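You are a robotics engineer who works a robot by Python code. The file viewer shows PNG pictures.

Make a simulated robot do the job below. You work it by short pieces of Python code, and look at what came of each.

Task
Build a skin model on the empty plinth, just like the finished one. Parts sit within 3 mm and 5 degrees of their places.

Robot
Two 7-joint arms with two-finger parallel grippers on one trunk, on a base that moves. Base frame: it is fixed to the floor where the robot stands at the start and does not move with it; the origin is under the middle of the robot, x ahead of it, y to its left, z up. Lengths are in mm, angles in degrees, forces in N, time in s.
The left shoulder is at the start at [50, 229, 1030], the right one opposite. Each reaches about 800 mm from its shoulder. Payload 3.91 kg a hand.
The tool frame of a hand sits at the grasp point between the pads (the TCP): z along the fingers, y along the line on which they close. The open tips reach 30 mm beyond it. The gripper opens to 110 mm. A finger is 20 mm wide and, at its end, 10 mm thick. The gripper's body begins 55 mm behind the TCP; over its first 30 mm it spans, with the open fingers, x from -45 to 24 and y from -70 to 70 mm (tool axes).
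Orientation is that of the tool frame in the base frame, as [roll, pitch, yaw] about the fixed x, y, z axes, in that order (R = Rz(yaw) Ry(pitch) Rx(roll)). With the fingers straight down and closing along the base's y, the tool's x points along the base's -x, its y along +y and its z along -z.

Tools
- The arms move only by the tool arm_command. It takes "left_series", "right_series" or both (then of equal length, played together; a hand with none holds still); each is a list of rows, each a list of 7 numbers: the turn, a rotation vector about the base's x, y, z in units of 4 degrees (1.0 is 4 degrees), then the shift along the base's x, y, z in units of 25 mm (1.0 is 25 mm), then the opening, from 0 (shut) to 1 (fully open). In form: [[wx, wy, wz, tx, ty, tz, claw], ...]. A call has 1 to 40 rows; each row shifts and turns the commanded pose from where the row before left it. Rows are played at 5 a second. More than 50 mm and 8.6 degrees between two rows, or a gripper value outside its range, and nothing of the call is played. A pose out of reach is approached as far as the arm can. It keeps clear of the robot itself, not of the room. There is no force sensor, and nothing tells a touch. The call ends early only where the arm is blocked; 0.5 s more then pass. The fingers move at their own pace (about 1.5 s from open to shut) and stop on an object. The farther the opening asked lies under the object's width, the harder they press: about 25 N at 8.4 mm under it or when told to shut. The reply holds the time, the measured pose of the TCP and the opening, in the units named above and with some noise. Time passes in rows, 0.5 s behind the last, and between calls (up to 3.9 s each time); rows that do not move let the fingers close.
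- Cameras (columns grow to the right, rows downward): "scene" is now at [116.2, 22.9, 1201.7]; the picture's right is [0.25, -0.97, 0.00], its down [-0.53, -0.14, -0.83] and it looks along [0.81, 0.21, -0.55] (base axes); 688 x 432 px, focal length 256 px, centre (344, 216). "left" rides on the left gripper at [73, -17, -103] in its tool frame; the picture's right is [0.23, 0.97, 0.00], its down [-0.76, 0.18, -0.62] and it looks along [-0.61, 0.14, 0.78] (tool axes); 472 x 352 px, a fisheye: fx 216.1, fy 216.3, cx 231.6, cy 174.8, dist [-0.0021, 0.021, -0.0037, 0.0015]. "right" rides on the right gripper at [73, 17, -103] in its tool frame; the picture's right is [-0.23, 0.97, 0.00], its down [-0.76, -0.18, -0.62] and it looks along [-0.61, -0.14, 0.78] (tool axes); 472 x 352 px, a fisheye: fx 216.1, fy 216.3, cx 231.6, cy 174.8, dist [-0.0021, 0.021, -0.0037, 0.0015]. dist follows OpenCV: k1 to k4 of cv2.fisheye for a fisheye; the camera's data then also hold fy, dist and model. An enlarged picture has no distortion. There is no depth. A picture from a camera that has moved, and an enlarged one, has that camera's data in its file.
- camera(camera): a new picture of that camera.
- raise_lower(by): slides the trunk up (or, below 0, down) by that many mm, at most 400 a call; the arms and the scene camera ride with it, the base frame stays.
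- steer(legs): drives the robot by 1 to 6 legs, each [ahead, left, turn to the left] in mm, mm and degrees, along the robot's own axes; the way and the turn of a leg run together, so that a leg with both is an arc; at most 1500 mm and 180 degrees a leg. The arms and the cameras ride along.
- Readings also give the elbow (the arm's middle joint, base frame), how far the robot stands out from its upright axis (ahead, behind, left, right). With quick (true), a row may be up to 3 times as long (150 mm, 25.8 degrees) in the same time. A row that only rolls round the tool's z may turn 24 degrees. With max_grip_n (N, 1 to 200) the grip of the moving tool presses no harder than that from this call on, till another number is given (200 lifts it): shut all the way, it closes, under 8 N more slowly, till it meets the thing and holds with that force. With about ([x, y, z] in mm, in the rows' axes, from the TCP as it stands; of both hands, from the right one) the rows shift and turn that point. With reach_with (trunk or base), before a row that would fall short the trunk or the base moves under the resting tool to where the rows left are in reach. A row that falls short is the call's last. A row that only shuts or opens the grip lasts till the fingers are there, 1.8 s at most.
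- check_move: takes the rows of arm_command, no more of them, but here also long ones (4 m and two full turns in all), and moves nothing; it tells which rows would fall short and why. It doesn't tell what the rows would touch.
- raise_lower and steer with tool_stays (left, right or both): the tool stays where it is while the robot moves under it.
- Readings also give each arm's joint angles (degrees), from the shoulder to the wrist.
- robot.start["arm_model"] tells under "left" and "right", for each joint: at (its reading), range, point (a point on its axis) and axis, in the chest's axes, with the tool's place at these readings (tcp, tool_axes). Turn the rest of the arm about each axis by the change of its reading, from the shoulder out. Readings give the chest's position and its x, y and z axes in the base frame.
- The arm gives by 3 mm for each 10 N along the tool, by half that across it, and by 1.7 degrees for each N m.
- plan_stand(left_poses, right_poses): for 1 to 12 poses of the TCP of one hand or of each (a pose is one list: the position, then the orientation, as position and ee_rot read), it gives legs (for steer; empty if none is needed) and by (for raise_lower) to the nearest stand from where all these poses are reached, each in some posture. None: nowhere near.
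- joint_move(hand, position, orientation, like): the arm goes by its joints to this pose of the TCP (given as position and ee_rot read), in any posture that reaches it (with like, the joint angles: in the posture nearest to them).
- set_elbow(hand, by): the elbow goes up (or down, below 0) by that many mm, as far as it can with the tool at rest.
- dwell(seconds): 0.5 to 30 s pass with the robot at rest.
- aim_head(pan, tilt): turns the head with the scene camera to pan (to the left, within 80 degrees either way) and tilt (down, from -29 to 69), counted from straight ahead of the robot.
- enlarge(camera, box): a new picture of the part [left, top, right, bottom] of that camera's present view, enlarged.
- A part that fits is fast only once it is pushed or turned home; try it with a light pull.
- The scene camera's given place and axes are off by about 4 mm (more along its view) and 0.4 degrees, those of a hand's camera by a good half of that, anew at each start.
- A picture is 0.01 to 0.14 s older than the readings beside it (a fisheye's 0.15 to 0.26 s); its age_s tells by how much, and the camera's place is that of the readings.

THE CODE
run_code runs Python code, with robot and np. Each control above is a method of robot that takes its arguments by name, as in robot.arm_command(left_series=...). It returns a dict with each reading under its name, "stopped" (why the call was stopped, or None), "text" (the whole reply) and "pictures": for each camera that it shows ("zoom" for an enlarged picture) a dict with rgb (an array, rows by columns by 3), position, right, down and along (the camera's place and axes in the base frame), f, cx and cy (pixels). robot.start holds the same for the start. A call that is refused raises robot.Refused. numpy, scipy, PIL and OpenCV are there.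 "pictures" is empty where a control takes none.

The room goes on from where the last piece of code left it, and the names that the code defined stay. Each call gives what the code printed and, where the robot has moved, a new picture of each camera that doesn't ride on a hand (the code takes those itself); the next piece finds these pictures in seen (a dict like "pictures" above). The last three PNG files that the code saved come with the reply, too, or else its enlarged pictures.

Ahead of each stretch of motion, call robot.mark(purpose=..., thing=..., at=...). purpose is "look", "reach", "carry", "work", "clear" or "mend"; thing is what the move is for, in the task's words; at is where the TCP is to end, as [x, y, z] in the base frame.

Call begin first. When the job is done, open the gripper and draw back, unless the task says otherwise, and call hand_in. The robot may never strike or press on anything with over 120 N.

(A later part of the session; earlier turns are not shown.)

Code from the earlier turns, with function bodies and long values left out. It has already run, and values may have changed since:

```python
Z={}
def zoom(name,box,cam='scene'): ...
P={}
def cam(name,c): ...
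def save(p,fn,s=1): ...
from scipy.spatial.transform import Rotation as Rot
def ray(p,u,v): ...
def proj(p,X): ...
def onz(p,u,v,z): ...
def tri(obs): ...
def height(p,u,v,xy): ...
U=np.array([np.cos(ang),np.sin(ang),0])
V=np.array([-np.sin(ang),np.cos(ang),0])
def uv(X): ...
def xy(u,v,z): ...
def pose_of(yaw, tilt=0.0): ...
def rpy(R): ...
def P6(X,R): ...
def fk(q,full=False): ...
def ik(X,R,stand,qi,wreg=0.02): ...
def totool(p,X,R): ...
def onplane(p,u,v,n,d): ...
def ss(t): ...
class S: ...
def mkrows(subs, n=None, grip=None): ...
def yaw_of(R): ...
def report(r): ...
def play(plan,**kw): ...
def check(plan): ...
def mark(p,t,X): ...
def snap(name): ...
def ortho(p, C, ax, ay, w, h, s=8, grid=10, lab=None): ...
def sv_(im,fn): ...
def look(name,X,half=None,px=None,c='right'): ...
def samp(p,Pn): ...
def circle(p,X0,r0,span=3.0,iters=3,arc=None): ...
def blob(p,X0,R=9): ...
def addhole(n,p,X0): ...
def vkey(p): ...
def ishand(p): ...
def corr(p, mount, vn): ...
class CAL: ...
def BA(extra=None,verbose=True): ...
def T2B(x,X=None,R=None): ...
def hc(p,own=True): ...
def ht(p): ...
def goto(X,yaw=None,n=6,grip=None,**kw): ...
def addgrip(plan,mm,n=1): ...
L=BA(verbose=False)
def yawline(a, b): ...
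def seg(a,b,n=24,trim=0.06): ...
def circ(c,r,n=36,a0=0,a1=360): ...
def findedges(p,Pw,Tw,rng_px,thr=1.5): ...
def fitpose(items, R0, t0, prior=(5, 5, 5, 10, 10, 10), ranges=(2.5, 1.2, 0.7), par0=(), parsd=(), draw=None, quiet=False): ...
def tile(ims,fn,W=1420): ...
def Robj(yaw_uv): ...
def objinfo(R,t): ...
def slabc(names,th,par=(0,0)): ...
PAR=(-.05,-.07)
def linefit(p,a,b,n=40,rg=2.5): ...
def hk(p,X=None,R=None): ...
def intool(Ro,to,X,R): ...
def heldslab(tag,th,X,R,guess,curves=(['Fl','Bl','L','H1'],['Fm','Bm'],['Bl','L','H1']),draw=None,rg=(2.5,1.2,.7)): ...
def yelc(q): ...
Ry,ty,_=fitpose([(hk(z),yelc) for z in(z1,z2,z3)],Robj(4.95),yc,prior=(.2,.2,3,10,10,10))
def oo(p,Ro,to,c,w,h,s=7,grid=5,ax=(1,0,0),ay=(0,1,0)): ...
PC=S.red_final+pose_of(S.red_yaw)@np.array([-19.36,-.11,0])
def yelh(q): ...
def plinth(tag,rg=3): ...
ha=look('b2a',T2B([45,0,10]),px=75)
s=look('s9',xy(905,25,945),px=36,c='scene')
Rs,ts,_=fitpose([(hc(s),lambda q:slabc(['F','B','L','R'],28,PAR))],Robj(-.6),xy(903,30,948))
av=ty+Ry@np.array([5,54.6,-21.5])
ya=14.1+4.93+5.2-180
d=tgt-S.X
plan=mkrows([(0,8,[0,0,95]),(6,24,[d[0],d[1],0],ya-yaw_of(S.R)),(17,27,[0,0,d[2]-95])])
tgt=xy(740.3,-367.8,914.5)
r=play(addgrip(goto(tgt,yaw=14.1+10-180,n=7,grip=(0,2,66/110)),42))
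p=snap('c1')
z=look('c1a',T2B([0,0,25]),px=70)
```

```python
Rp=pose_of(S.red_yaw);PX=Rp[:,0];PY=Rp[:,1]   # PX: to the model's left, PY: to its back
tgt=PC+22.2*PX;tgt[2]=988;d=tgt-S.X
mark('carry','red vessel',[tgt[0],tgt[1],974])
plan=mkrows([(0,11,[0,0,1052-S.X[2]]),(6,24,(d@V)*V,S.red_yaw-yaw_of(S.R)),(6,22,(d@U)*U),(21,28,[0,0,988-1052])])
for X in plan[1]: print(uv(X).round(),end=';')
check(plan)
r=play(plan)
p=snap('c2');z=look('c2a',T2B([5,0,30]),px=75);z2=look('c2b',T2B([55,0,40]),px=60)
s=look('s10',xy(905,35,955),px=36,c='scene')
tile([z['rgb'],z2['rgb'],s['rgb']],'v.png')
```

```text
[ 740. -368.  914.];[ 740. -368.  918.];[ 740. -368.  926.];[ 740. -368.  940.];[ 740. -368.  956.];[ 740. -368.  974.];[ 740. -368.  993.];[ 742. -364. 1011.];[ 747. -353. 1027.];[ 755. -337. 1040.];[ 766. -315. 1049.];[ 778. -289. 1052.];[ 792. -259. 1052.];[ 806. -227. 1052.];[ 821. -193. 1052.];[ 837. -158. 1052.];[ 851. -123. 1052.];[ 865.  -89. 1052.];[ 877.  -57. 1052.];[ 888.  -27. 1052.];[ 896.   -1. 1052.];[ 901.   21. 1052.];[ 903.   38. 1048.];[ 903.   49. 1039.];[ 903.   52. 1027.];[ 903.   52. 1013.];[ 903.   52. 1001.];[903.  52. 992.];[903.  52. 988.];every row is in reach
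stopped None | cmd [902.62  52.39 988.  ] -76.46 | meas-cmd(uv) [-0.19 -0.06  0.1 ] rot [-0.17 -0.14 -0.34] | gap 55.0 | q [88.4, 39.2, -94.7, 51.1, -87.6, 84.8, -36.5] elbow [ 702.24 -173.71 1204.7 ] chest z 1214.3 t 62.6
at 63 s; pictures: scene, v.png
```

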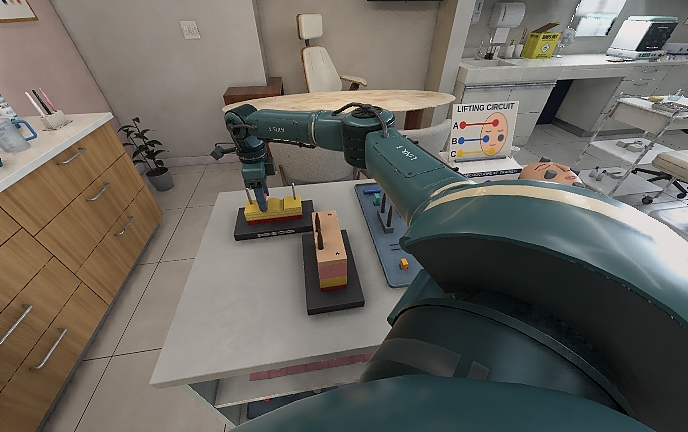

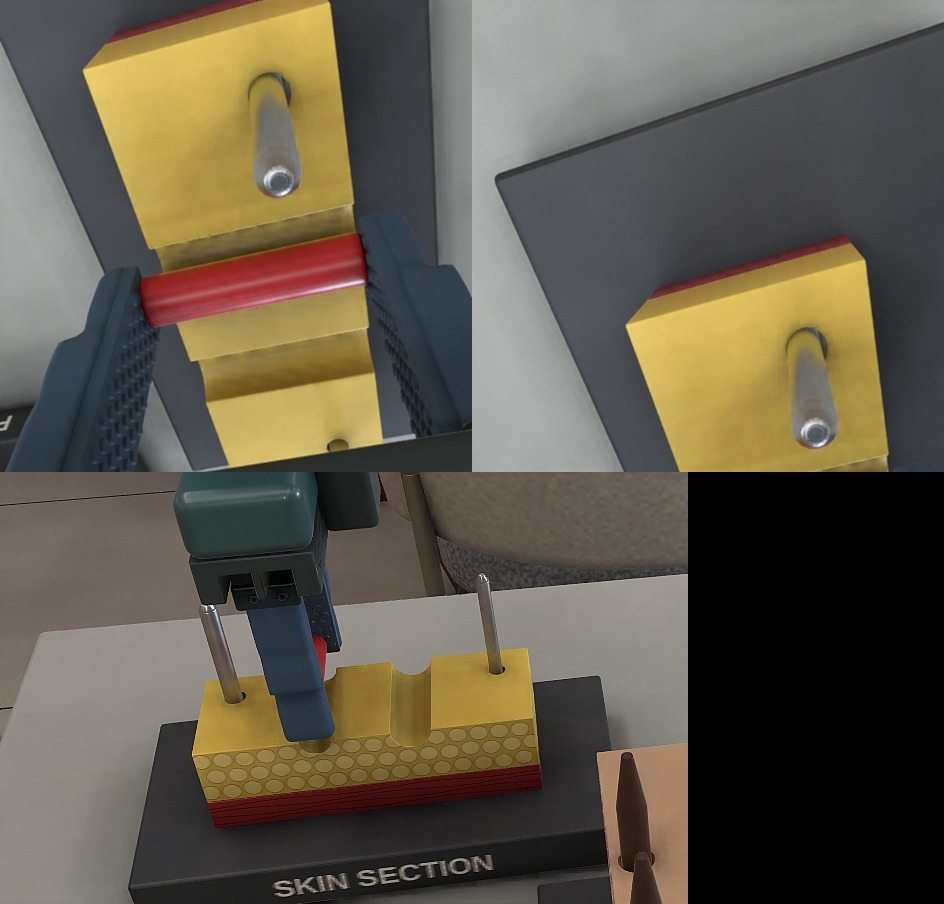

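```python
def yelp(q): return [seg([-75,-28,0],[-30,-28,0]),seg([-75,28,0],[-30,28,0]),seg([-75,-28,0],[-75,28,0]),seg([-29,-28,0],[-29,28,0]),seg([11,-28,0],[11,28,0]),seg([29,-28,0],[29,28,0]),seg([30,-28,0],[55,-28,0]),seg([30,28,0],[55,28,0]),seg([0,-28,0],[10,-28,0],8),seg([0,28,0],[10,28,0],8)]
Ro,to,_=fitpose([(hk(Z[k]),yelp) for k in('c2a','c2b')],Robj(-.55),np.r_[PC[:2],947.7],prior=(.1,.1,3,10,10,10),draw='fit.png');print(objinfo(Ro,to),*intool(Ro,to,S.X,S.R))
print('groove in tool',S.R.T@(to+Ro@[-22,0,0]-S.X))
def tv(p): return hk(p,np.zeros(3),np.eye(3))
sv_(ortho(tv(Z['c2a']),[0,0,27],[0,1,0],[1,0,0],80,40,s=12,grid=5),'top.png')
pp=tv(Z['c2a'])
def cylaxis(pp,z0,ys=(-18,18),x0=0,r=6.5):
    out=[]
    for sgn in(1,-1):
        a,b,an,n,e=None,None,None,None,None
        Pw,Tw=seg([x0+sgn*r*1.15,ys[0],z0],[x0+sgn*r*1.15,ys[1],z0],30,0)
        ok,m,nrm=findedges(pp,Pw,Tw,2.5*pp['f']/130)
        D=np.array([ray(pp,u,v)[1] for u,v in m[ok]]);out.append(np.median(np.arctan2(-D[:,0],D[:,2])))
    mid=np.mean(out);half=abs(out[0]-out[1])/2;o=pp['position']
    dist=(z0-o[2])/np.cos(mid)
    return dict(x=o[0]-dist*np.sin(mid),dia=2*dist*np.sin(half))
for z0 in(24,26,28): print(z0,cylaxis(pp,z0))
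print('c1',cylaxis(tv(Z['c1a']),26))
```

```text
fit n 286 med 0.02 in 1.0 x [ 0.06 -0.02  0.08  0.54  0.36 -1.65] sd [0.07 0.09 0.02 0.02 0.03 0.06]
centre [903.02  30.41 946.05] roll(x) 0.03 pitch(y) 0.06 yaw -0.47 [-21.97   0.61  41.95] [-0.03  0.06 -0.08]
groove in tool [ 0.03  0.57 41.93]
24 {'x': np.float64(1.7638917233827272), 'dia': np.float64(12.416132830488467)}
26 {'x': np.float64(0.6255164435776521), 'dia': np.float64(12.589379643321145)}
28 {'x': np.float64(-0.5297208493986432), 'dia': np.float64(12.762879411250845)}
c1 {'x': np.float64(0.12857889597520966), 'dia': np.float64(13.039538605725959)}
at 63 s; pictures: fit.png, top.png
```

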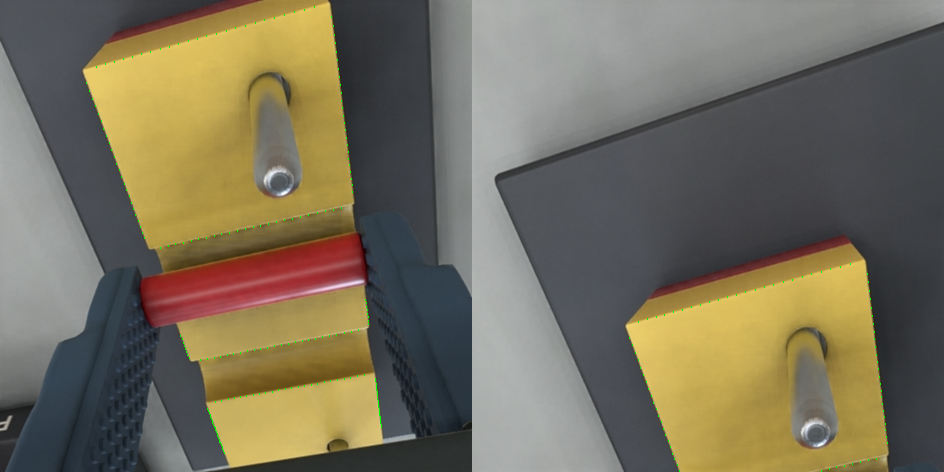

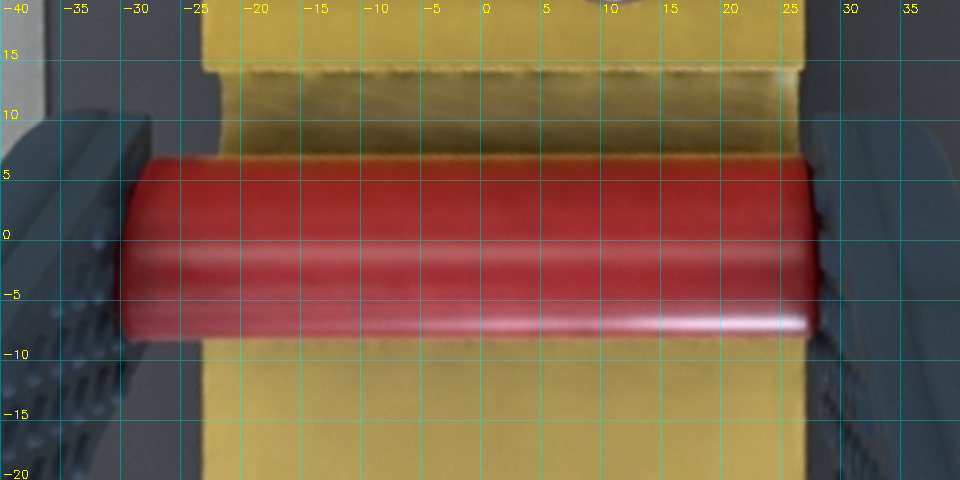

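```python
r=play(addgrip(goto(S.X+S.R@np.array([-.3,.55,14.3]),n=5),70))
S.ves_final=S.X.copy()
p=snap('c3');z=look('c3a',T2B([5,0,30]),px=75)
bl=xy(990,-282,889)
s=look('s11',xy(960,-285,900),px=20,c='scene')
tile([z['rgb'],s['rgb']],'v.png')
sv_(ortho(hc(Z['t6']),xy(970,-282,889.5),-V,U,110,100,s=8,lab=(-1,1)),'top.png')
sv_(ortho(hc(Z['h4']),xy(970,-282,889.5),-V,U,110,100,s=8,lab=(-1,1)),'top2.png')
```

```text
stopped None | cmd [903.17  52.09 973.7 ] -76.46 | meas-cmd(uv) [0.38 0.58 2.2 ] rot [-0.22  0.05  0.26] | gap 70.0 | q [86.9, 38.8, -94.7, 49.9, -87.6, 83.4, -37.7] elbow [ 703.36 -169.66 1195.4 ] chest z 1214.2 t 64.3
at 64 s; pictures: scene, v.png, top.png, top2.png
```

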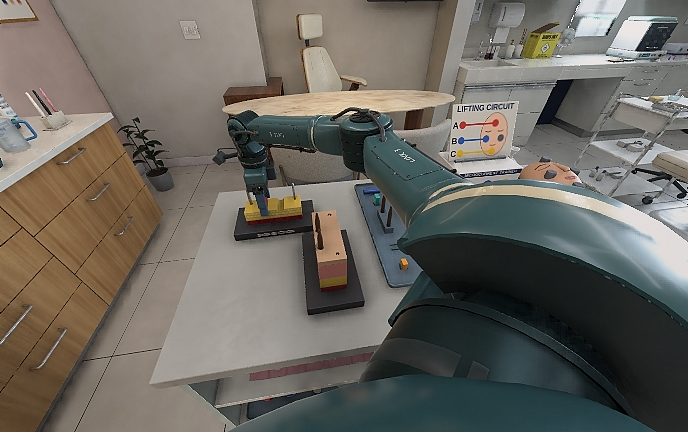

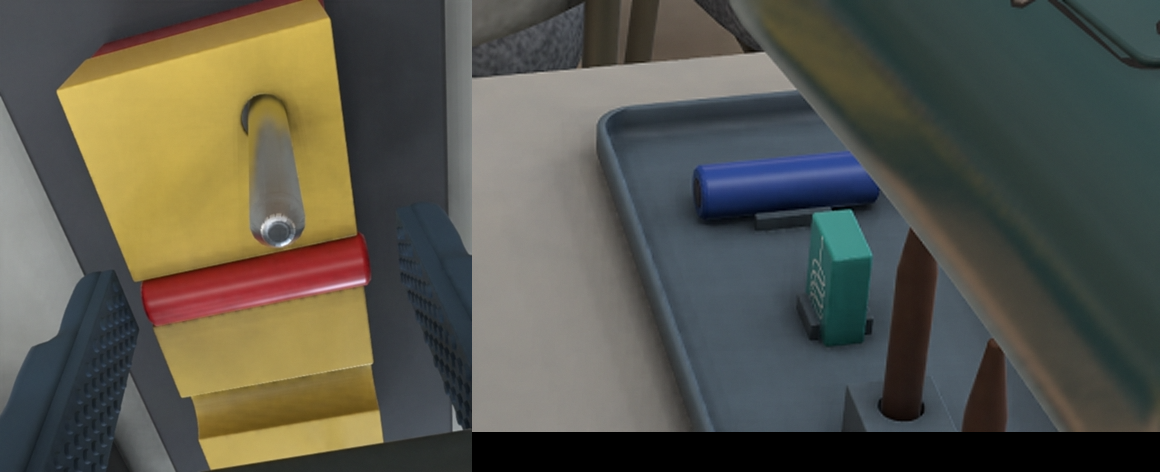

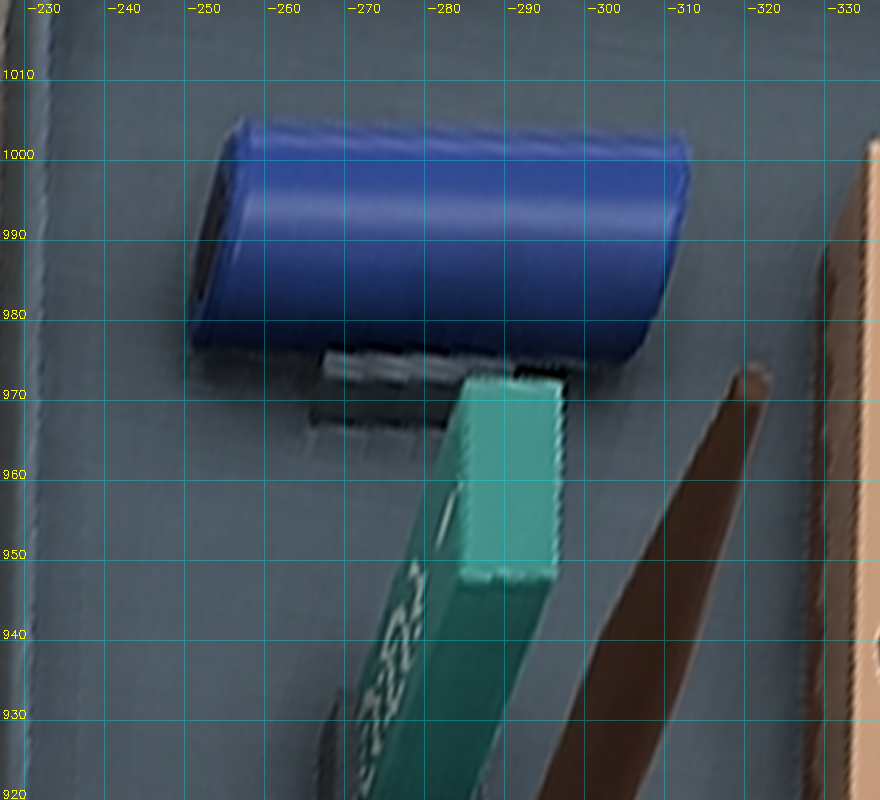

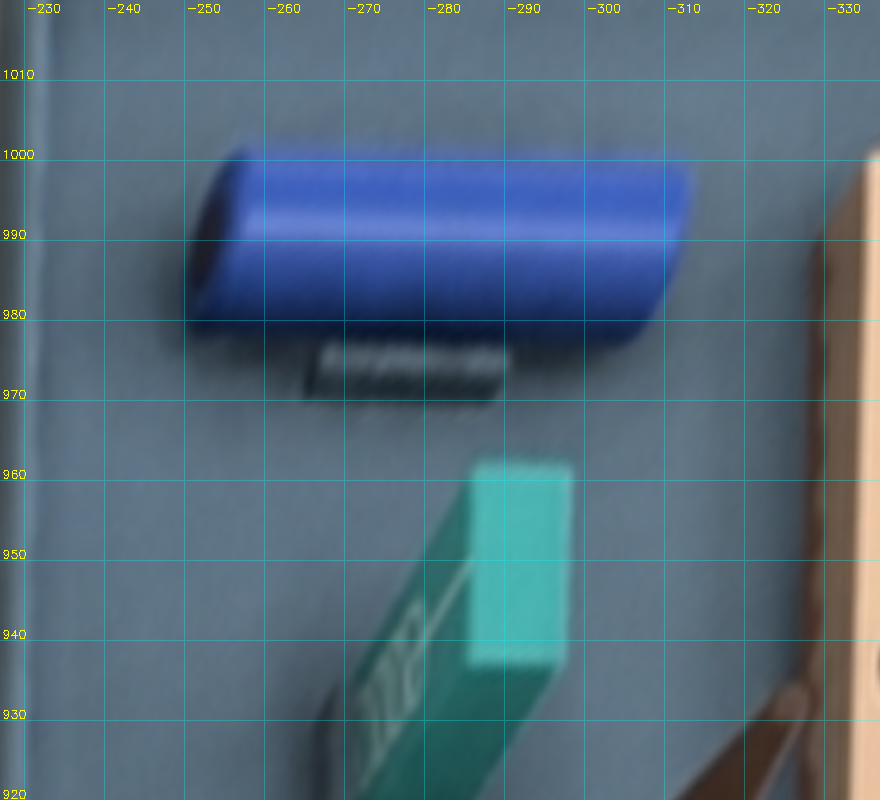

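```python
bl=xy(989.5,-281.2,889.5);yb=14.1-1.6-180
def toblue(tilt):
    Rb=pose_of(yb,tilt);g=bl-Rb[:,2]*24.5;h=g+[0,0,48];d=h-S.X
    Rt=pose_of(S.red_yaw,tilt)
    rv=np.degrees(Rot.from_matrix(Rt@S.R.T).as_rotvec())
    subs=[(0,7,[0,0,1046-S.X[2]]),(12,24,[0,0,0],rv),(5,24,(d@V)*V,yb-yaw_of(S.R)),(11,24,(d@U)*U),(17,27,[0,0,h[2]-1046])]
    return subs,g,h
for tilt in(0,-12):
    subs,g,h=toblue(tilt)
    plan=mkrows(subs+[(27,33,[0,0,-48])]);check(plan)
    q,err,el=ik(g,pose_of(yb,tilt),(215,-9,55,1214),np.array([85,70,-95,50,-80,80,10.]));print(q,err,uv(el))
for X in plan[1]: print(uv(X).round(),end=';')
```

```text
every row is in reach
[ 75.08  53.68 -93.3   12.64 -76.83  78.08   0.34] 0.10058295040121643 [ 695.43 -255.15 1161.45]
every row is in reach
[ 77.63  72.53 -98.1   50.82 -84.58  61.04  21.31] 0.00415514810248291 [ 665.92 -349.26 1187.25]
[903.  52. 974.];[903.  52. 978.];[903.  52. 988.];[ 903.   52. 1002.];[ 903.   52. 1018.];[ 903.   52. 1032.];[ 903.   49. 1042.];[ 903.   42. 1046.];[ 903.   30. 1046.];[ 903.   14. 1046.];[ 903.   -5. 1046.];[ 903.  -27. 1046.];[ 905.  -50. 1046.];[ 908.  -75. 1046.];[ 914. -101. 1046.];[ 922. -128. 1046.];[ 930. -154. 1046.];[ 939. -179. 1046.];[ 948. -202. 1044.];[ 958. -224. 1037.];[ 966. -243. 1028.];[ 973. -259. 1016.];[ 979. -271. 1004.];[ 983. -278.  991.];[ 984. -281.  980.];[ 984. -281.  970.];[ 984. -281.  964.];[ 984. -281.  961.];[ 984. -281.  958.];[ 984. -281.  949.];[ 984. -281.  937.];[ 984. -281.  926.];[ 984. -281.  917.];[ 984. -281.  913.];
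at 64 s; pictures: scene
```

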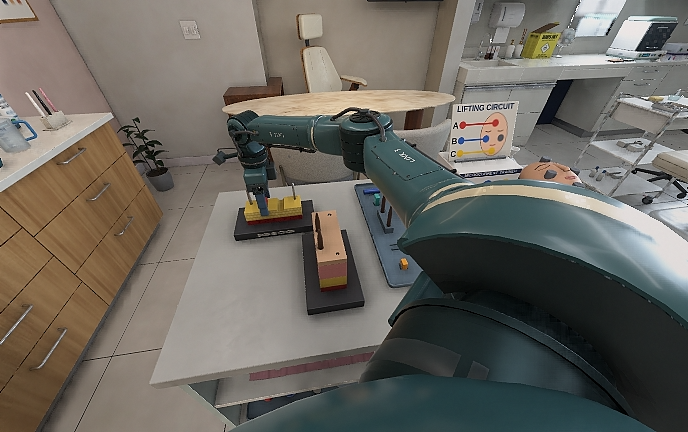

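```python
subs,g,h=toblue(-12)
mark('reach','blue vessel',g)
r=play(mkrows(subs,grip=(8,12,66/110)))
p=snap('d0');save(p,'d0.png',2)
z=look('d0a',bl,px=60)
sv_(ortho(hk(z),bl,-V,U,110,60,s=10,grid=5,lab=(-1,1)),'top.png')
```

```text
stopped None | cmd [ 984.41 -281.06  961.46] -167.5 | meas-cmd(uv) [-1.94 -0.26  0.54] rot [-0.26  0.25 -0.04] | gap 66.2 | q [81.6, 75.5, -92.7, 54.8, -90.3, 69.1, 22.7] elbow [ 661.31 -360.05 1198.7 ] chest z 1214.3 t 69.9
at 70 s; pictures: scene, d0.png, top.png
```

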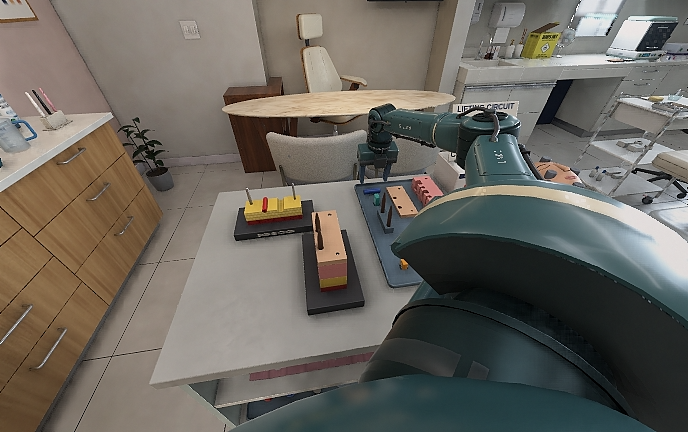

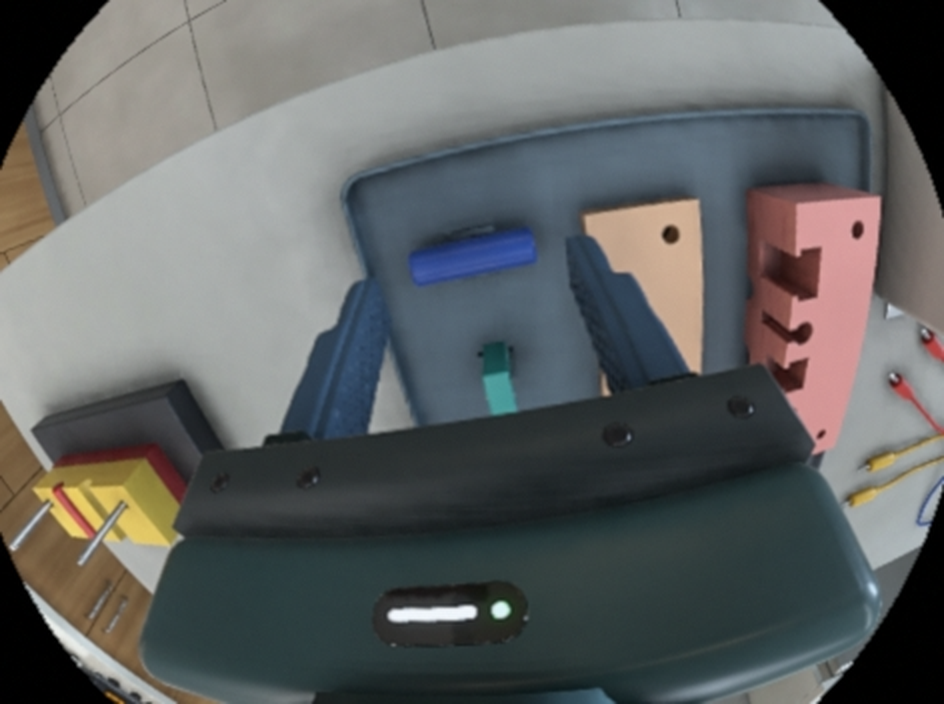

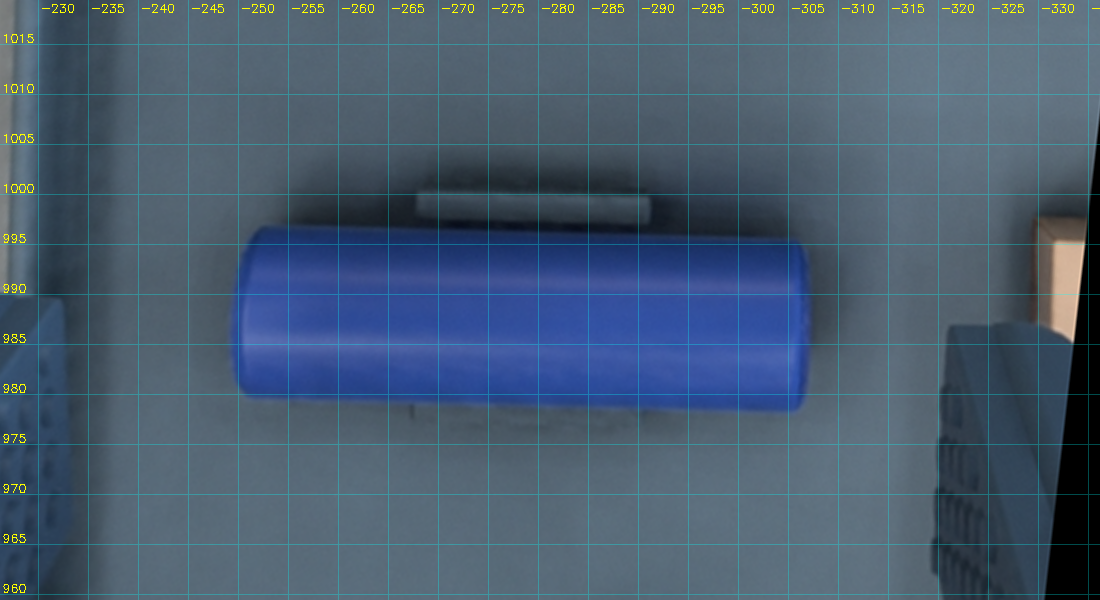

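```python
look('d0de',xy(940,-445,915),px=70);look('d0te',xy(925,-277,900),px=39)
bl=xy(987.6,-278.5,889.5)
g=bl-S.R[:,2]*26
r=play(addgrip(goto(g,n=7),42))
assert 53<r['right_finger_gap']<57
tgt=PC-20*PX+0.55*PY;tgt[2]=988;d=tgt-S.X
mark('carry','blue vessel',[tgt[0],tgt[1],974])
y0=yaw_of(S.R);rv=np.degrees(Rot.from_matrix(pose_of(y0)@S.R.T).as_rotvec())
plan=mkrows([(0,11,[0,0,1052-S.X[2]]),(3,12,[0,0,0],rv),(5,21,(d@V)*V,S.red_yaw-y0),(3,17,(d@U)*U),(19,26,[0,0,988-1052])])
for X in plan[1]: print(uv(X).round(),end=';')
check(plan)
r=play(plan)
p=snap('d2');z=look('d2a',T2B([20,0,30]),px=75);z2=look('d2b',T2B([75,0,40]),px=60)
s=look('s12',xy(905,35,955),px=36,c='scene')
tile([z['rgb'],z2['rgb'],s['rgb']],'v.png')
def yelp2(q): return [seg([-75,-28,0],[-31,-28,0]),seg([-75,28,0],[-31,28,0]),seg([-75,-28,0],[-75,28,0]),seg([11,-28,0],[11,28,0]),seg([-13,-28,0],[10,-28,0],12),seg([-13,28,0],[10,28,0],12),seg([45,-28,0],[70,-28,0]),seg([45,28,0],[70,28,0])]
Ro,to,_=fitpose([(hk(Z[k]),yelp2) for k in('d2a','d2b')],Robj(-.55),np.r_[PC[:2],946.5],prior=(.1,.1,3,10,10,10));print(objinfo(Ro,to),*intool(Ro,to,S.X,S.R))
print('groove in tool',S.R.T@(to+Ro@[20,0,0]-S.X))
for z0 in(22,24,26,28): print(z0,cylaxis(tv(Z['d2a']),z0,r=8.3))
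```

```text
stopped None | cmd [ 982.2  -278.35  914.93] -167.5 | meas-cmd(uv) [-0.77  0.69 -0.13] rot [-0.23  0.15 -0.04] | gap 54.8 | q [80.9, 73.3, -101.4, 52.9, -84.6, 61.5, 22.6] elbow [ 662.72 -354.02 1190.2 ] chest z 1209.6 t 72.2
[ 982. -278.  915.];[ 982. -278.  918.];[ 982. -278.  927.];[ 982. -278.  940.];[ 981. -278.  956.];[ 978. -278.  974.];[ 973. -275.  993.];[ 966. -266. 1011.];[ 959. -252. 1027.];[ 951. -233. 1040.];[ 942. -211. 1049.];[ 934. -187. 1052.];[ 926. -161. 1052.];[ 919. -134. 1052.];[ 912. -107. 1052.];[ 907.  -81. 1052.];[ 904.  -57. 1052.];[ 903.  -35. 1052.];[ 903.  -16. 1052.];[ 903.   -2. 1052.];[ 903.    7. 1048.];[ 903.   10. 1039.];[ 903.   10. 1027.];[ 903.   10. 1013.];[ 903.   10. 1001.];[903.  10. 992.];[903.  10. 988.];every row is in reach
stopped None | cmd [902.76  10.19 988.  ] -76.46 | meas-cmd(uv) [-0.3  -0.04 -0.7 ] rot [-0.    0.    0.06] | gap 54.7 | q [88.9, 47.1, -94.5, 58.9, -88.0, 85.3, -37.0] elbow [ 704.57 -217.81 1202.5 ] chest z 1209.2 t 77.9
fit n 218 med 0.13 in 0.99 x [ 0.04 -0.32  0.09 -0.93  0.09  1.29] sd [0.08 0.22 0.02 0.02 0.02 0.07]
centre [901.53  30.5  947.79] roll(x) 0.32 pitch(y) -0.04 yaw -0.46 [20.3  -1.43 40.21] [-0.32 -0.04 -0.1 ]
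groove in tool [ 0.3  -1.4  40.19]
22 {'x': np.float64(2.2935864632139555), 'dia': np.float64(16.6795787810926)}
24 {'x': np.float64(1.1231674078606773), 'dia': np.float64(16.94863803152422)}
26 {'x': np.float64(-0.01316698414038342), 'dia': np.float64(17.23514413966002)}
28 {'x': np.float64(-1.1890036307475214), 'dia': np.float64(17.47660952409718)}
at 78 s; pictures: scene, v.png
```

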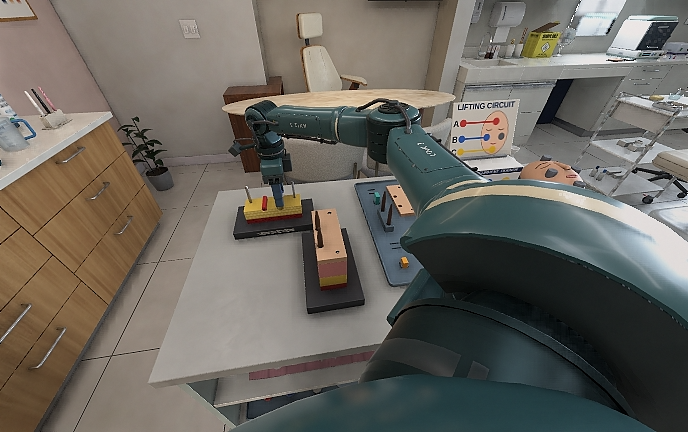

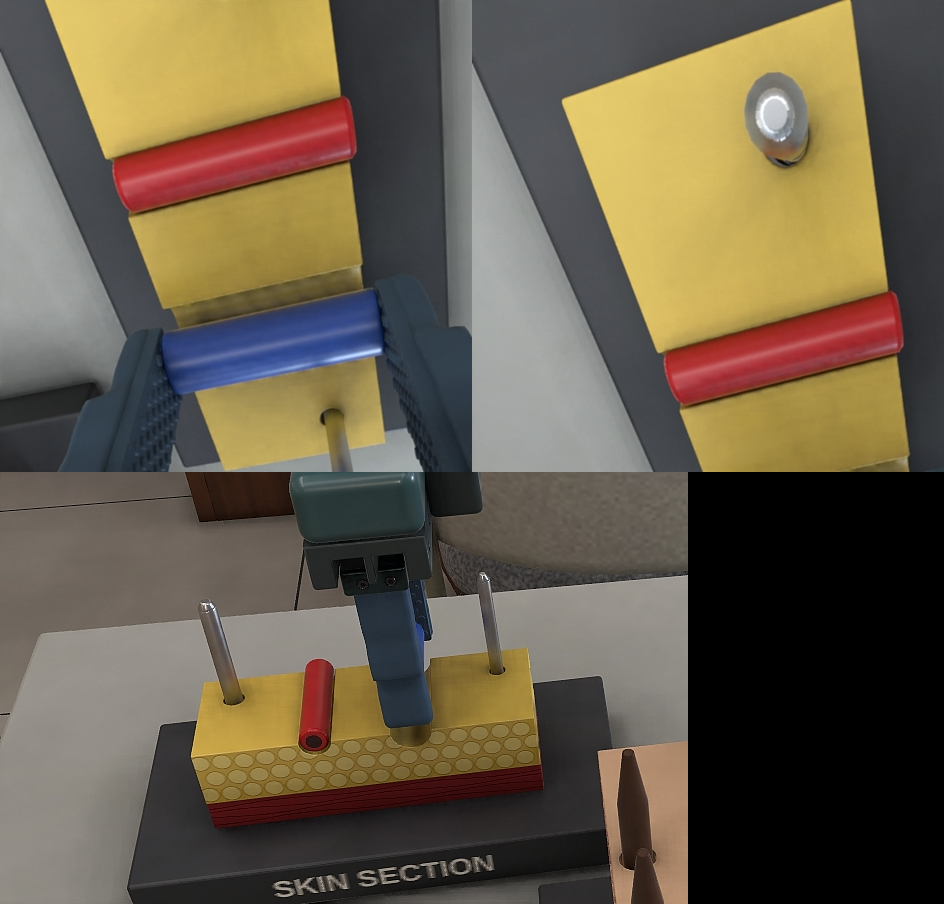

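```python
r=play(addgrip(goto(S.X+S.R@np.array([-.6,-1.3,13.3]),n=5),70))
p=snap('d3');z=look('d3a',T2B([20,0,30]),px=75)
save(z,'v.png')
t4=hc(Z['t4']);s1=hc(P['s1'])
print('box foot',uv(onz(t4,546,207,878)),uv(onz(t4,455,97,878)),uv(onz(t4,688,204,878)))
h1_=hc(Z['h1']);h4=hc(Z['h4'])
print('box top front-left',uv(tri([(hc(Z['t2']),628,10),(t4,598,47)])[0]),uv(tri([(hc(Z['t2']),628,10),(t4,598,47),(h1_,143,401)])[0]))
de=(L['deH1']+L['deH2'])/2;yd=yawline(L['deH1'],L['deH2']);dc=de-12*pose_of(yd)[:,1];print(yd,uv(dc))
Rd=pose_of(yd)@np.diag([-1,1,-1.])
def derc(q): return slabc(['B','L','H1','H2'],42,PAR)
Rd,td,_=fitpose([(hk(Z['d0de']),derc)],Rd,dc,prior=(.1,.1,3,10,10,10),ranges=(4,2,1));print(objinfo(Rd,td))
sv_(oo(hk(Z['d0de']),Rd,td,[0,0,0],160,80,s=8.5),'top.png')
sv_(ortho(hc(P['s1']),xy(930,-520,878),-V,U,300,300,s=3,grid=20,lab=(-1,1)),'top2.png')
```

```text
stopped None | cmd [901.46   9.6  974.7 ] -76.46 | meas-cmd(uv) [-1.32  1.14  1.1 ] rot [-0.12  0.07  0.16] | gap 69.7 | q [87.6, 47.2, -94.6, 59.1, -88.1, 83.9, -36.8] elbow [ 705.49 -214.53 1198.6 ] chest z 1209.2 t 79.5
box foot [ 918.37 -536.44  878.  ] [1060.53 -539.51  878.  ] [ 922.58 -625.58  878.  ]
box top front-left [1003.15 -590.33  944.63] [ 917.06 -532.85  975.54]
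-167.49832848359372 [ 918.63 -449.34  923.2 ]
fit n 152 med 0.35 in 1.0 x [ 0.01  0.02 -0.1  -1.46  1.41 -2.51] sd [0.1  0.1  0.14 0.1  0.58 0.48]
centre [ 917.56 -447.62  920.69] roll(x) -0.02 pitch(y) -0.01 yaw -91.70
at 80 s; pictures: scene, v.png, top.png, top2.png
```

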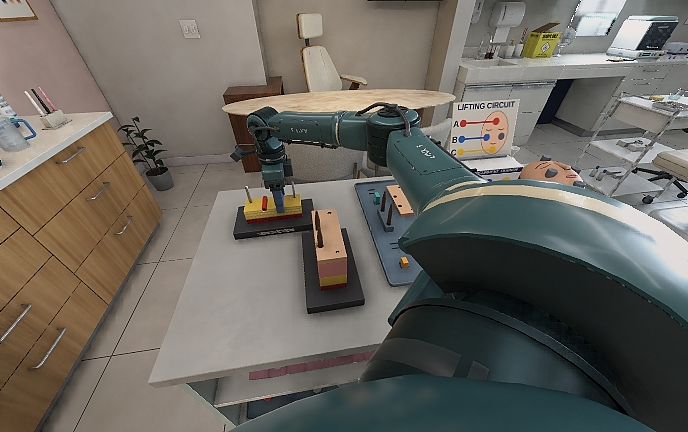

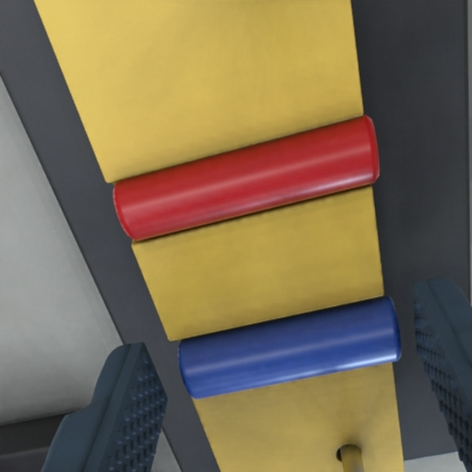

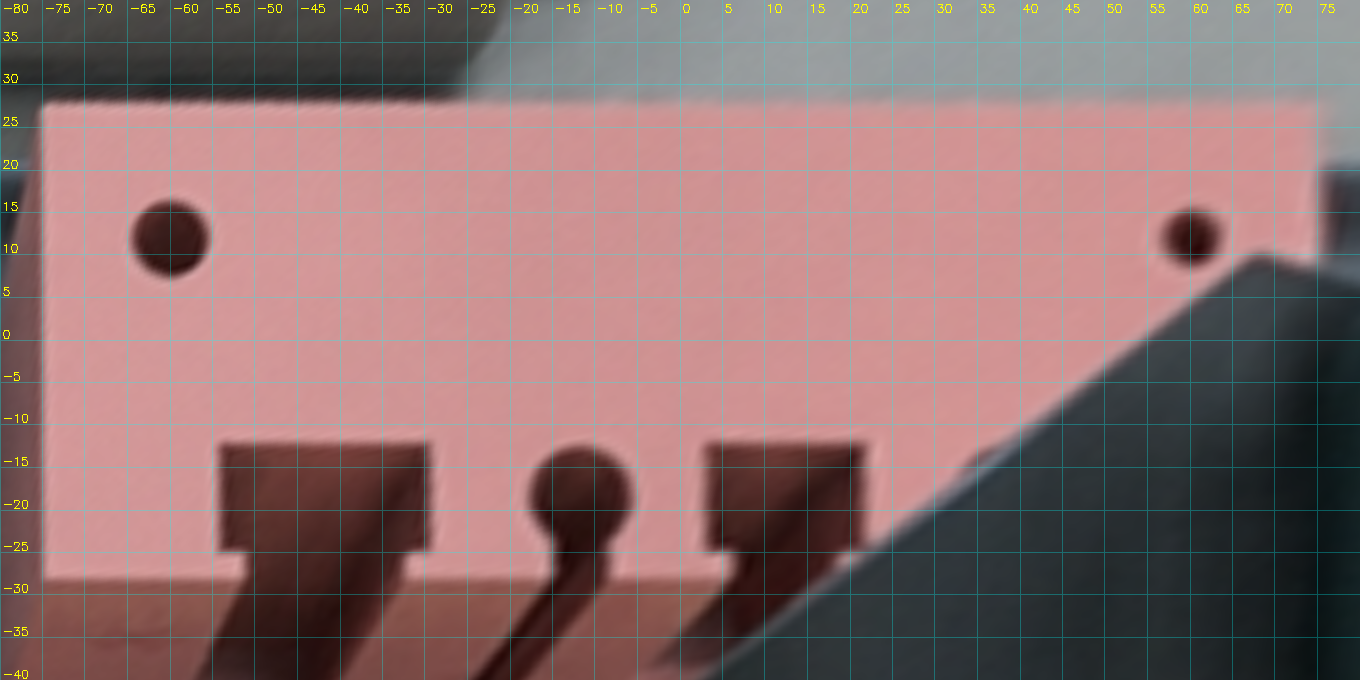

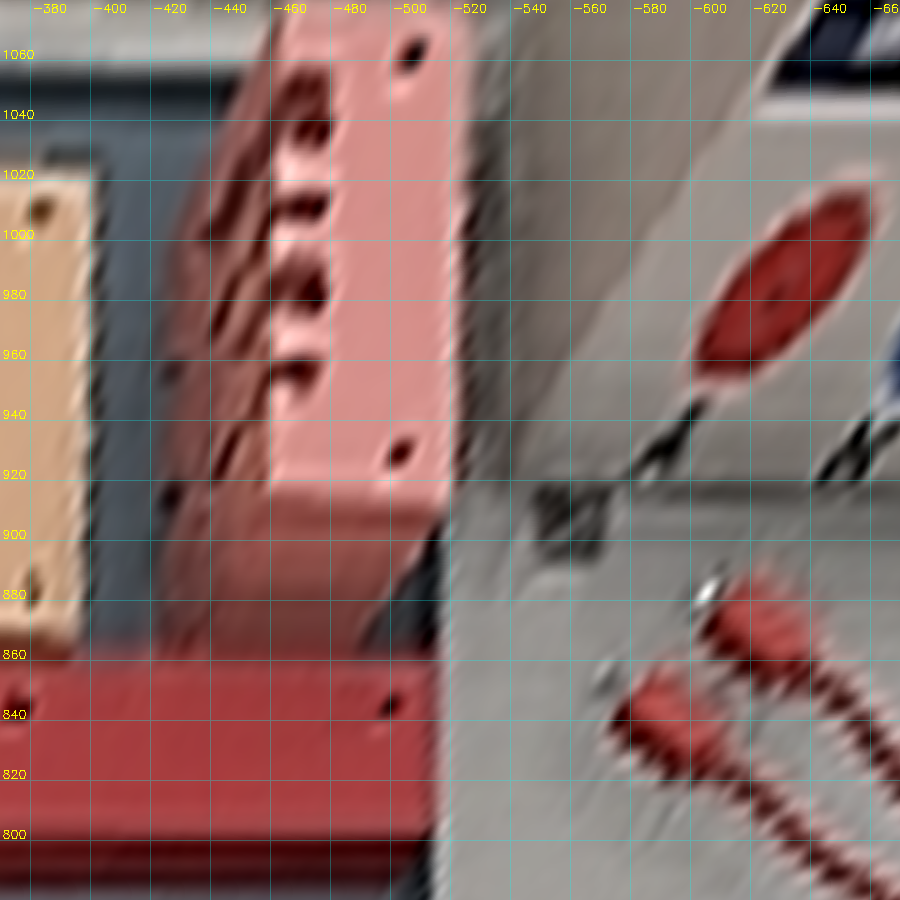

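```python
tgt=xy(918,-448,985);d=tgt-S.X;yd=-167.55
mark('reach','pink dermis slab',[tgt[0],tgt[1],928])
plan=mkrows([(0,7,[0,0,1046-S.X[2]]),(5,25,(d@V)*V),(5,21,(d@U)*U,yd-yaw_of(S.R)),(19,27,[0,0,985-1046])],grip=(8,12,68/110))
for X in plan[1]: print(uv(X).round(),end=';')
check(plan)
r=play(plan)
p=snap('e0');save(p,'e0.png',2)
z1=look('e0a',xy(960,-448,922),px=50);z2=look('e0b',xy(880,-448,922),px=50);z3=look('e0w',xy(915,-448,922),px=85)
def derc(q): return slabc(['B','L','R','H1','H2'],42,PAR)+[seg([-75,-28,0],[-53,-28,0],12),seg([45,-28,0],[75,-28,0],12)]
Rd,td,_=fitpose([(hk(z),derc) for z in(z1,z2,z3)],Rd,np.r_[td[:2],922],prior=(.1,.1,3,10,10,10),ranges=(4,2,1,.7));print(objinfo(Rd,td),*intool(Rd,td,S.X,S.R))
sv_(oo(hk(z3),Rd,td,[0,-5,0],160,70,s=8.5),'top.png')
```

```text
[901.  10. 975.];[901.  10. 979.];[901.  10. 989.];[ 901.   10. 1003.];[ 901.   10. 1018.];[ 901.   10. 1032.];[ 902.    6. 1042.];[ 902.   -3. 1046.];[ 903.  -18. 1046.];[ 904.  -38. 1046.];[ 905.  -62. 1046.];[ 907.  -89. 1046.];[ 908. -119. 1046.];[ 910. -151. 1046.];[ 911. -185. 1046.];[ 913. -219. 1046.];[ 914. -253. 1046.];[ 915. -287. 1046.];[ 916. -319. 1046.];[ 917. -349. 1046.];[ 918. -376. 1043.];[ 918. -400. 1036.];[ 918. -420. 1027.];[ 918. -435. 1016.];[ 918. -445. 1004.];[ 918. -448.  995.];[ 918. -448.  988.];[ 918. -448.  985.];every row is in reach
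stopped None | cmd [ 918. -448.  985.] -167.55 | meas-cmd(uv) [-0.72 -0.89 -0.5 ] rot [ 0.24 -0.15  0.15] | gap 67.9 | q [90.2, 88.1, -99.1, 44.8, -83.5, 83.6, -1.3] elbow [ 619.61 -414.84 1204.7 ] chest z 1209.3 t 85.2
fit n 379 med 0.3 in 0.99 x [-0.26  0.25 -0.16  0.74 -0.65  0.54] sd [0.14 0.07 0.01 0.02 0.01 0.07]
centre [ 918.12 -448.43  922.54] roll(x) 0.19 pitch(y) -0.31 yaw -91.85 [ 0.13  0.43 62.46] [-0.19 -0.31  0.2 ]
at 85 s; pictures: scene, e0.png, top.png
```

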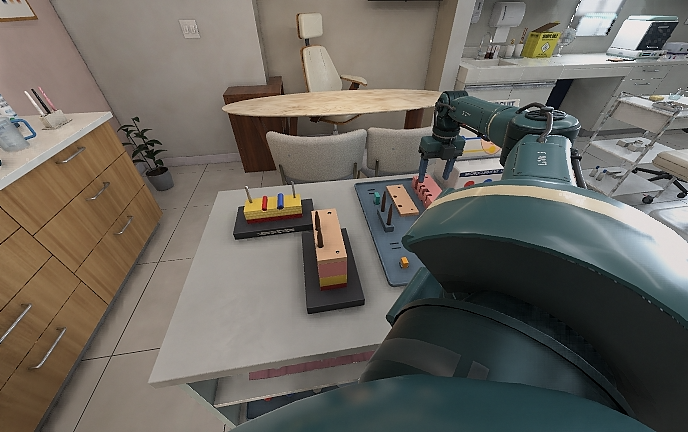

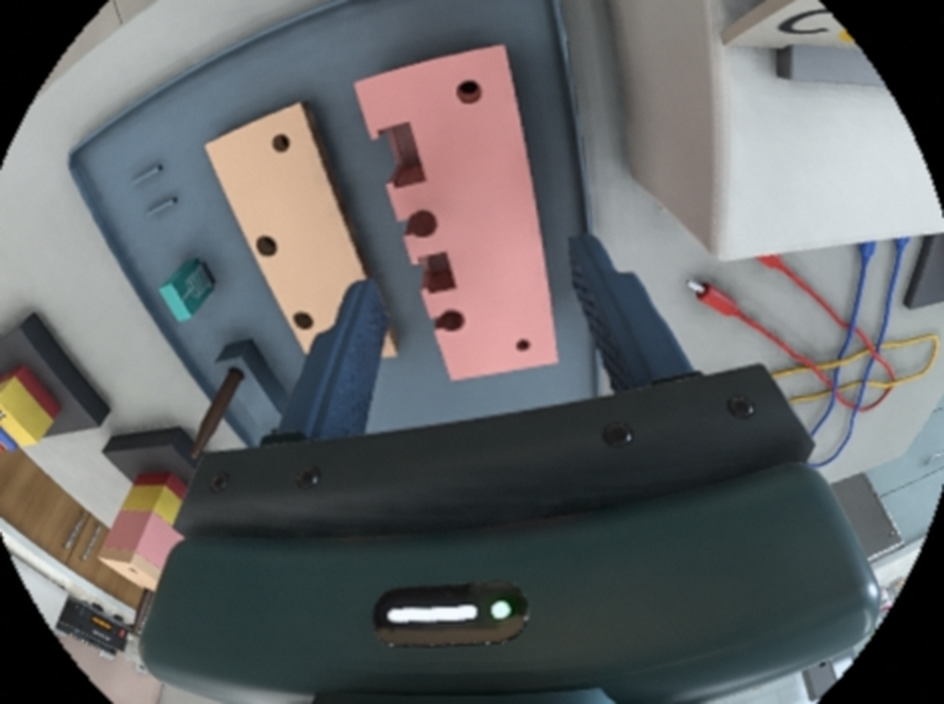

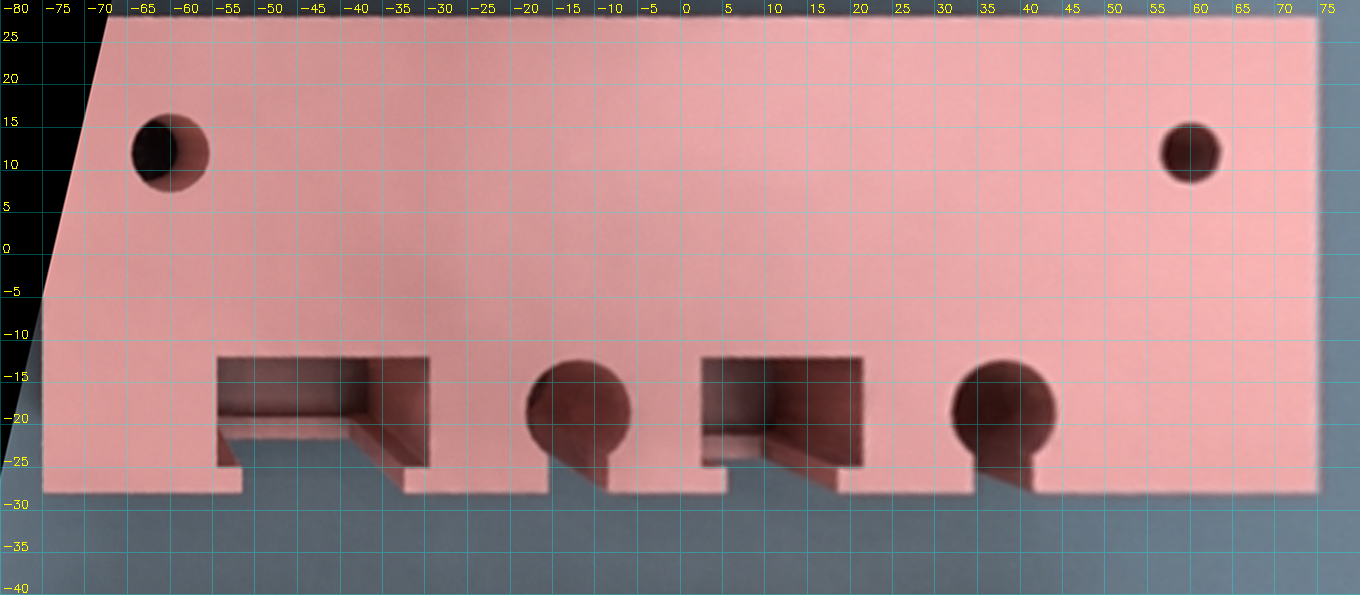

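```python
look('e0te',xy(925,-277,900),px=39);look('e0ep',xy(920,-360,893),px=75)
tgt=np.array([td[0],td[1],928.])
r=play(addgrip(goto(tgt,yaw=yaw_of(S.R)-.2,n=8,grip=(0,2,65/110)),42))
assert 53<r['right_finger_gap']<57
tgt=np.array([PC[0],PC[1],1058.]);d=tgt-S.X
mark('carry','pink dermis slab',[PC[0],PC[1],995])
plan=mkrows([(0,12,[0,0,1066-S.X[2]]),(6,28,(d@V)*V),(9,27,(d@U)*U,S.red_yaw-yaw_of(S.R)),(24,29,[0,0,-8])])
for X in plan[1]: print(uv(X).round(),end=';')
check(plan)
r=play(plan)
p=snap('e1')
ha=look('e1a',T2B([55,0,5]),px=62);hb=look('e1b',T2B([-10,0,5]),px=66);h1=look('e1h',T2B([62,12,10]),px=39)
s=look('s13',xy(905,25,990),px=36,c='scene')
tile([ha['rgb'],hb['rgb'],h1['rgb'],s['rgb']],'v.png')
def derh(q): return [seg([-75,-28,0],[-53,-28,0],12),seg([-75,28,0],[35,28,0],50),seg([-31,-28,0],[-17,-28,0],8),seg([-54.5,-12,0],[-29.5,-12,0],10),seg([2.5,-12,0],[21.5,-12,0],10),seg([-29.5,-12,0],[-29.5,-25,0],8),seg([21.5,-12,0],[21.5,-25,0],8),seg([20,-28,0],[33,-28,0],8)]+slabc(['L','H1'],42,PAR)
Ro,to,_=fitpose([(hk(Z['e1'+s]),derh) for s in 'abh'],S.R@np.diag([-1,1,-1.]),S.X+S.R@[0,0,4],prior=(.3,3,3,10,10,10));print(objinfo(Ro,to),*intool(Ro,to,S.X,S.R))
print('holes (bottom)',uv(to+Ro@[-60,12,-42]),uv(to+Ro@[60,12,-42]))
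plinth('e1')
```

```text
stopped None | cmd [ 918.12 -448.43  928.  ] -167.75 | meas-cmd(uv) [ 0.5  -0.07  0.5 ] rot [ 0.12 -0.08  0.05] | gap 56.1 | q [79.9, 84.7, -103.7, 40.8, -72.1, 73.8, -3.5] elbow [ 629.9 -403.  1195.3] chest z 1209.3 t 87.6
[ 918. -448.  928.];[ 918. -448.  931.];[ 918. -448.  938.];[ 918. -448.  950.];[ 918. -448.  964.];[ 918. -448.  980.];[ 918. -448.  997.];[ 918. -446. 1014.];[ 918. -437. 1030.];[ 918. -424. 1044.];[ 918. -407. 1056.];[ 918. -386. 1063.];[ 917. -361. 1066.];[ 916. -334. 1066.];[ 915. -305. 1066.];[ 914. -274. 1066.];[ 913. -242. 1066.];[ 912. -209. 1066.];[ 910. -177. 1066.];[ 909. -145. 1066.];[ 908. -114. 1066.];[ 906.  -84. 1066.];[ 905.  -57. 1066.];[ 904.  -33. 1066.];[ 904.  -12. 1066.];[ 903.    6. 1065.];[ 903.   19. 1063.];[ 902.   27. 1061.];[ 902.   30. 1059.];[ 902.   30. 1058.];every row is in reach
stopped None | cmd [ 902.41   30.19 1058.  ] -76.46 | meas-cmd(uv) [-0.7  -0.88  1.3 ] rot [-0.07 -0.12 -0.14] | gap 56.1 | q [95.4, 43.8, -93.1, 56.1, -87.3, 92.8, -36.3] elbow [ 705.47 -194.11 1231.1 ] chest z 1214.1 t 93.9
fit n 244 med 0.06 in 0.98 x [-0.42 -0.19  0.31 -0.02 -0.32  0.25] sd [0.06 0.15 0.02 0.02 0.01 0.06]
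centre [ 902.31   29.89 1054.25] roll(x) 0.09 pitch(y) -0.46 yaw -0.24 [-0.3  -0.1   3.75] [-0.09 -0.46 -0.31]
holes (bottom) [ 914.63   89.5  1011.79] [ 914.12  -30.49 1012.75]
front (array([843.45, 133.99, 903.  ]), array([843.33, 104.99, 903.  ]), np.float64(-0.25), 40, 0.0) 
back (array([962.89, 132.  , 903.  ]), array([962.6,  60. , 903. ]), np.float64(-0.23), 40, 0.01) 
left (array([850.  , 141.08, 903.  ]), array([955.01, 140.69, 903.  ]), np.float64(-0.21), 30, 0.03)
at 94 s; pictures: scene, v.png
```

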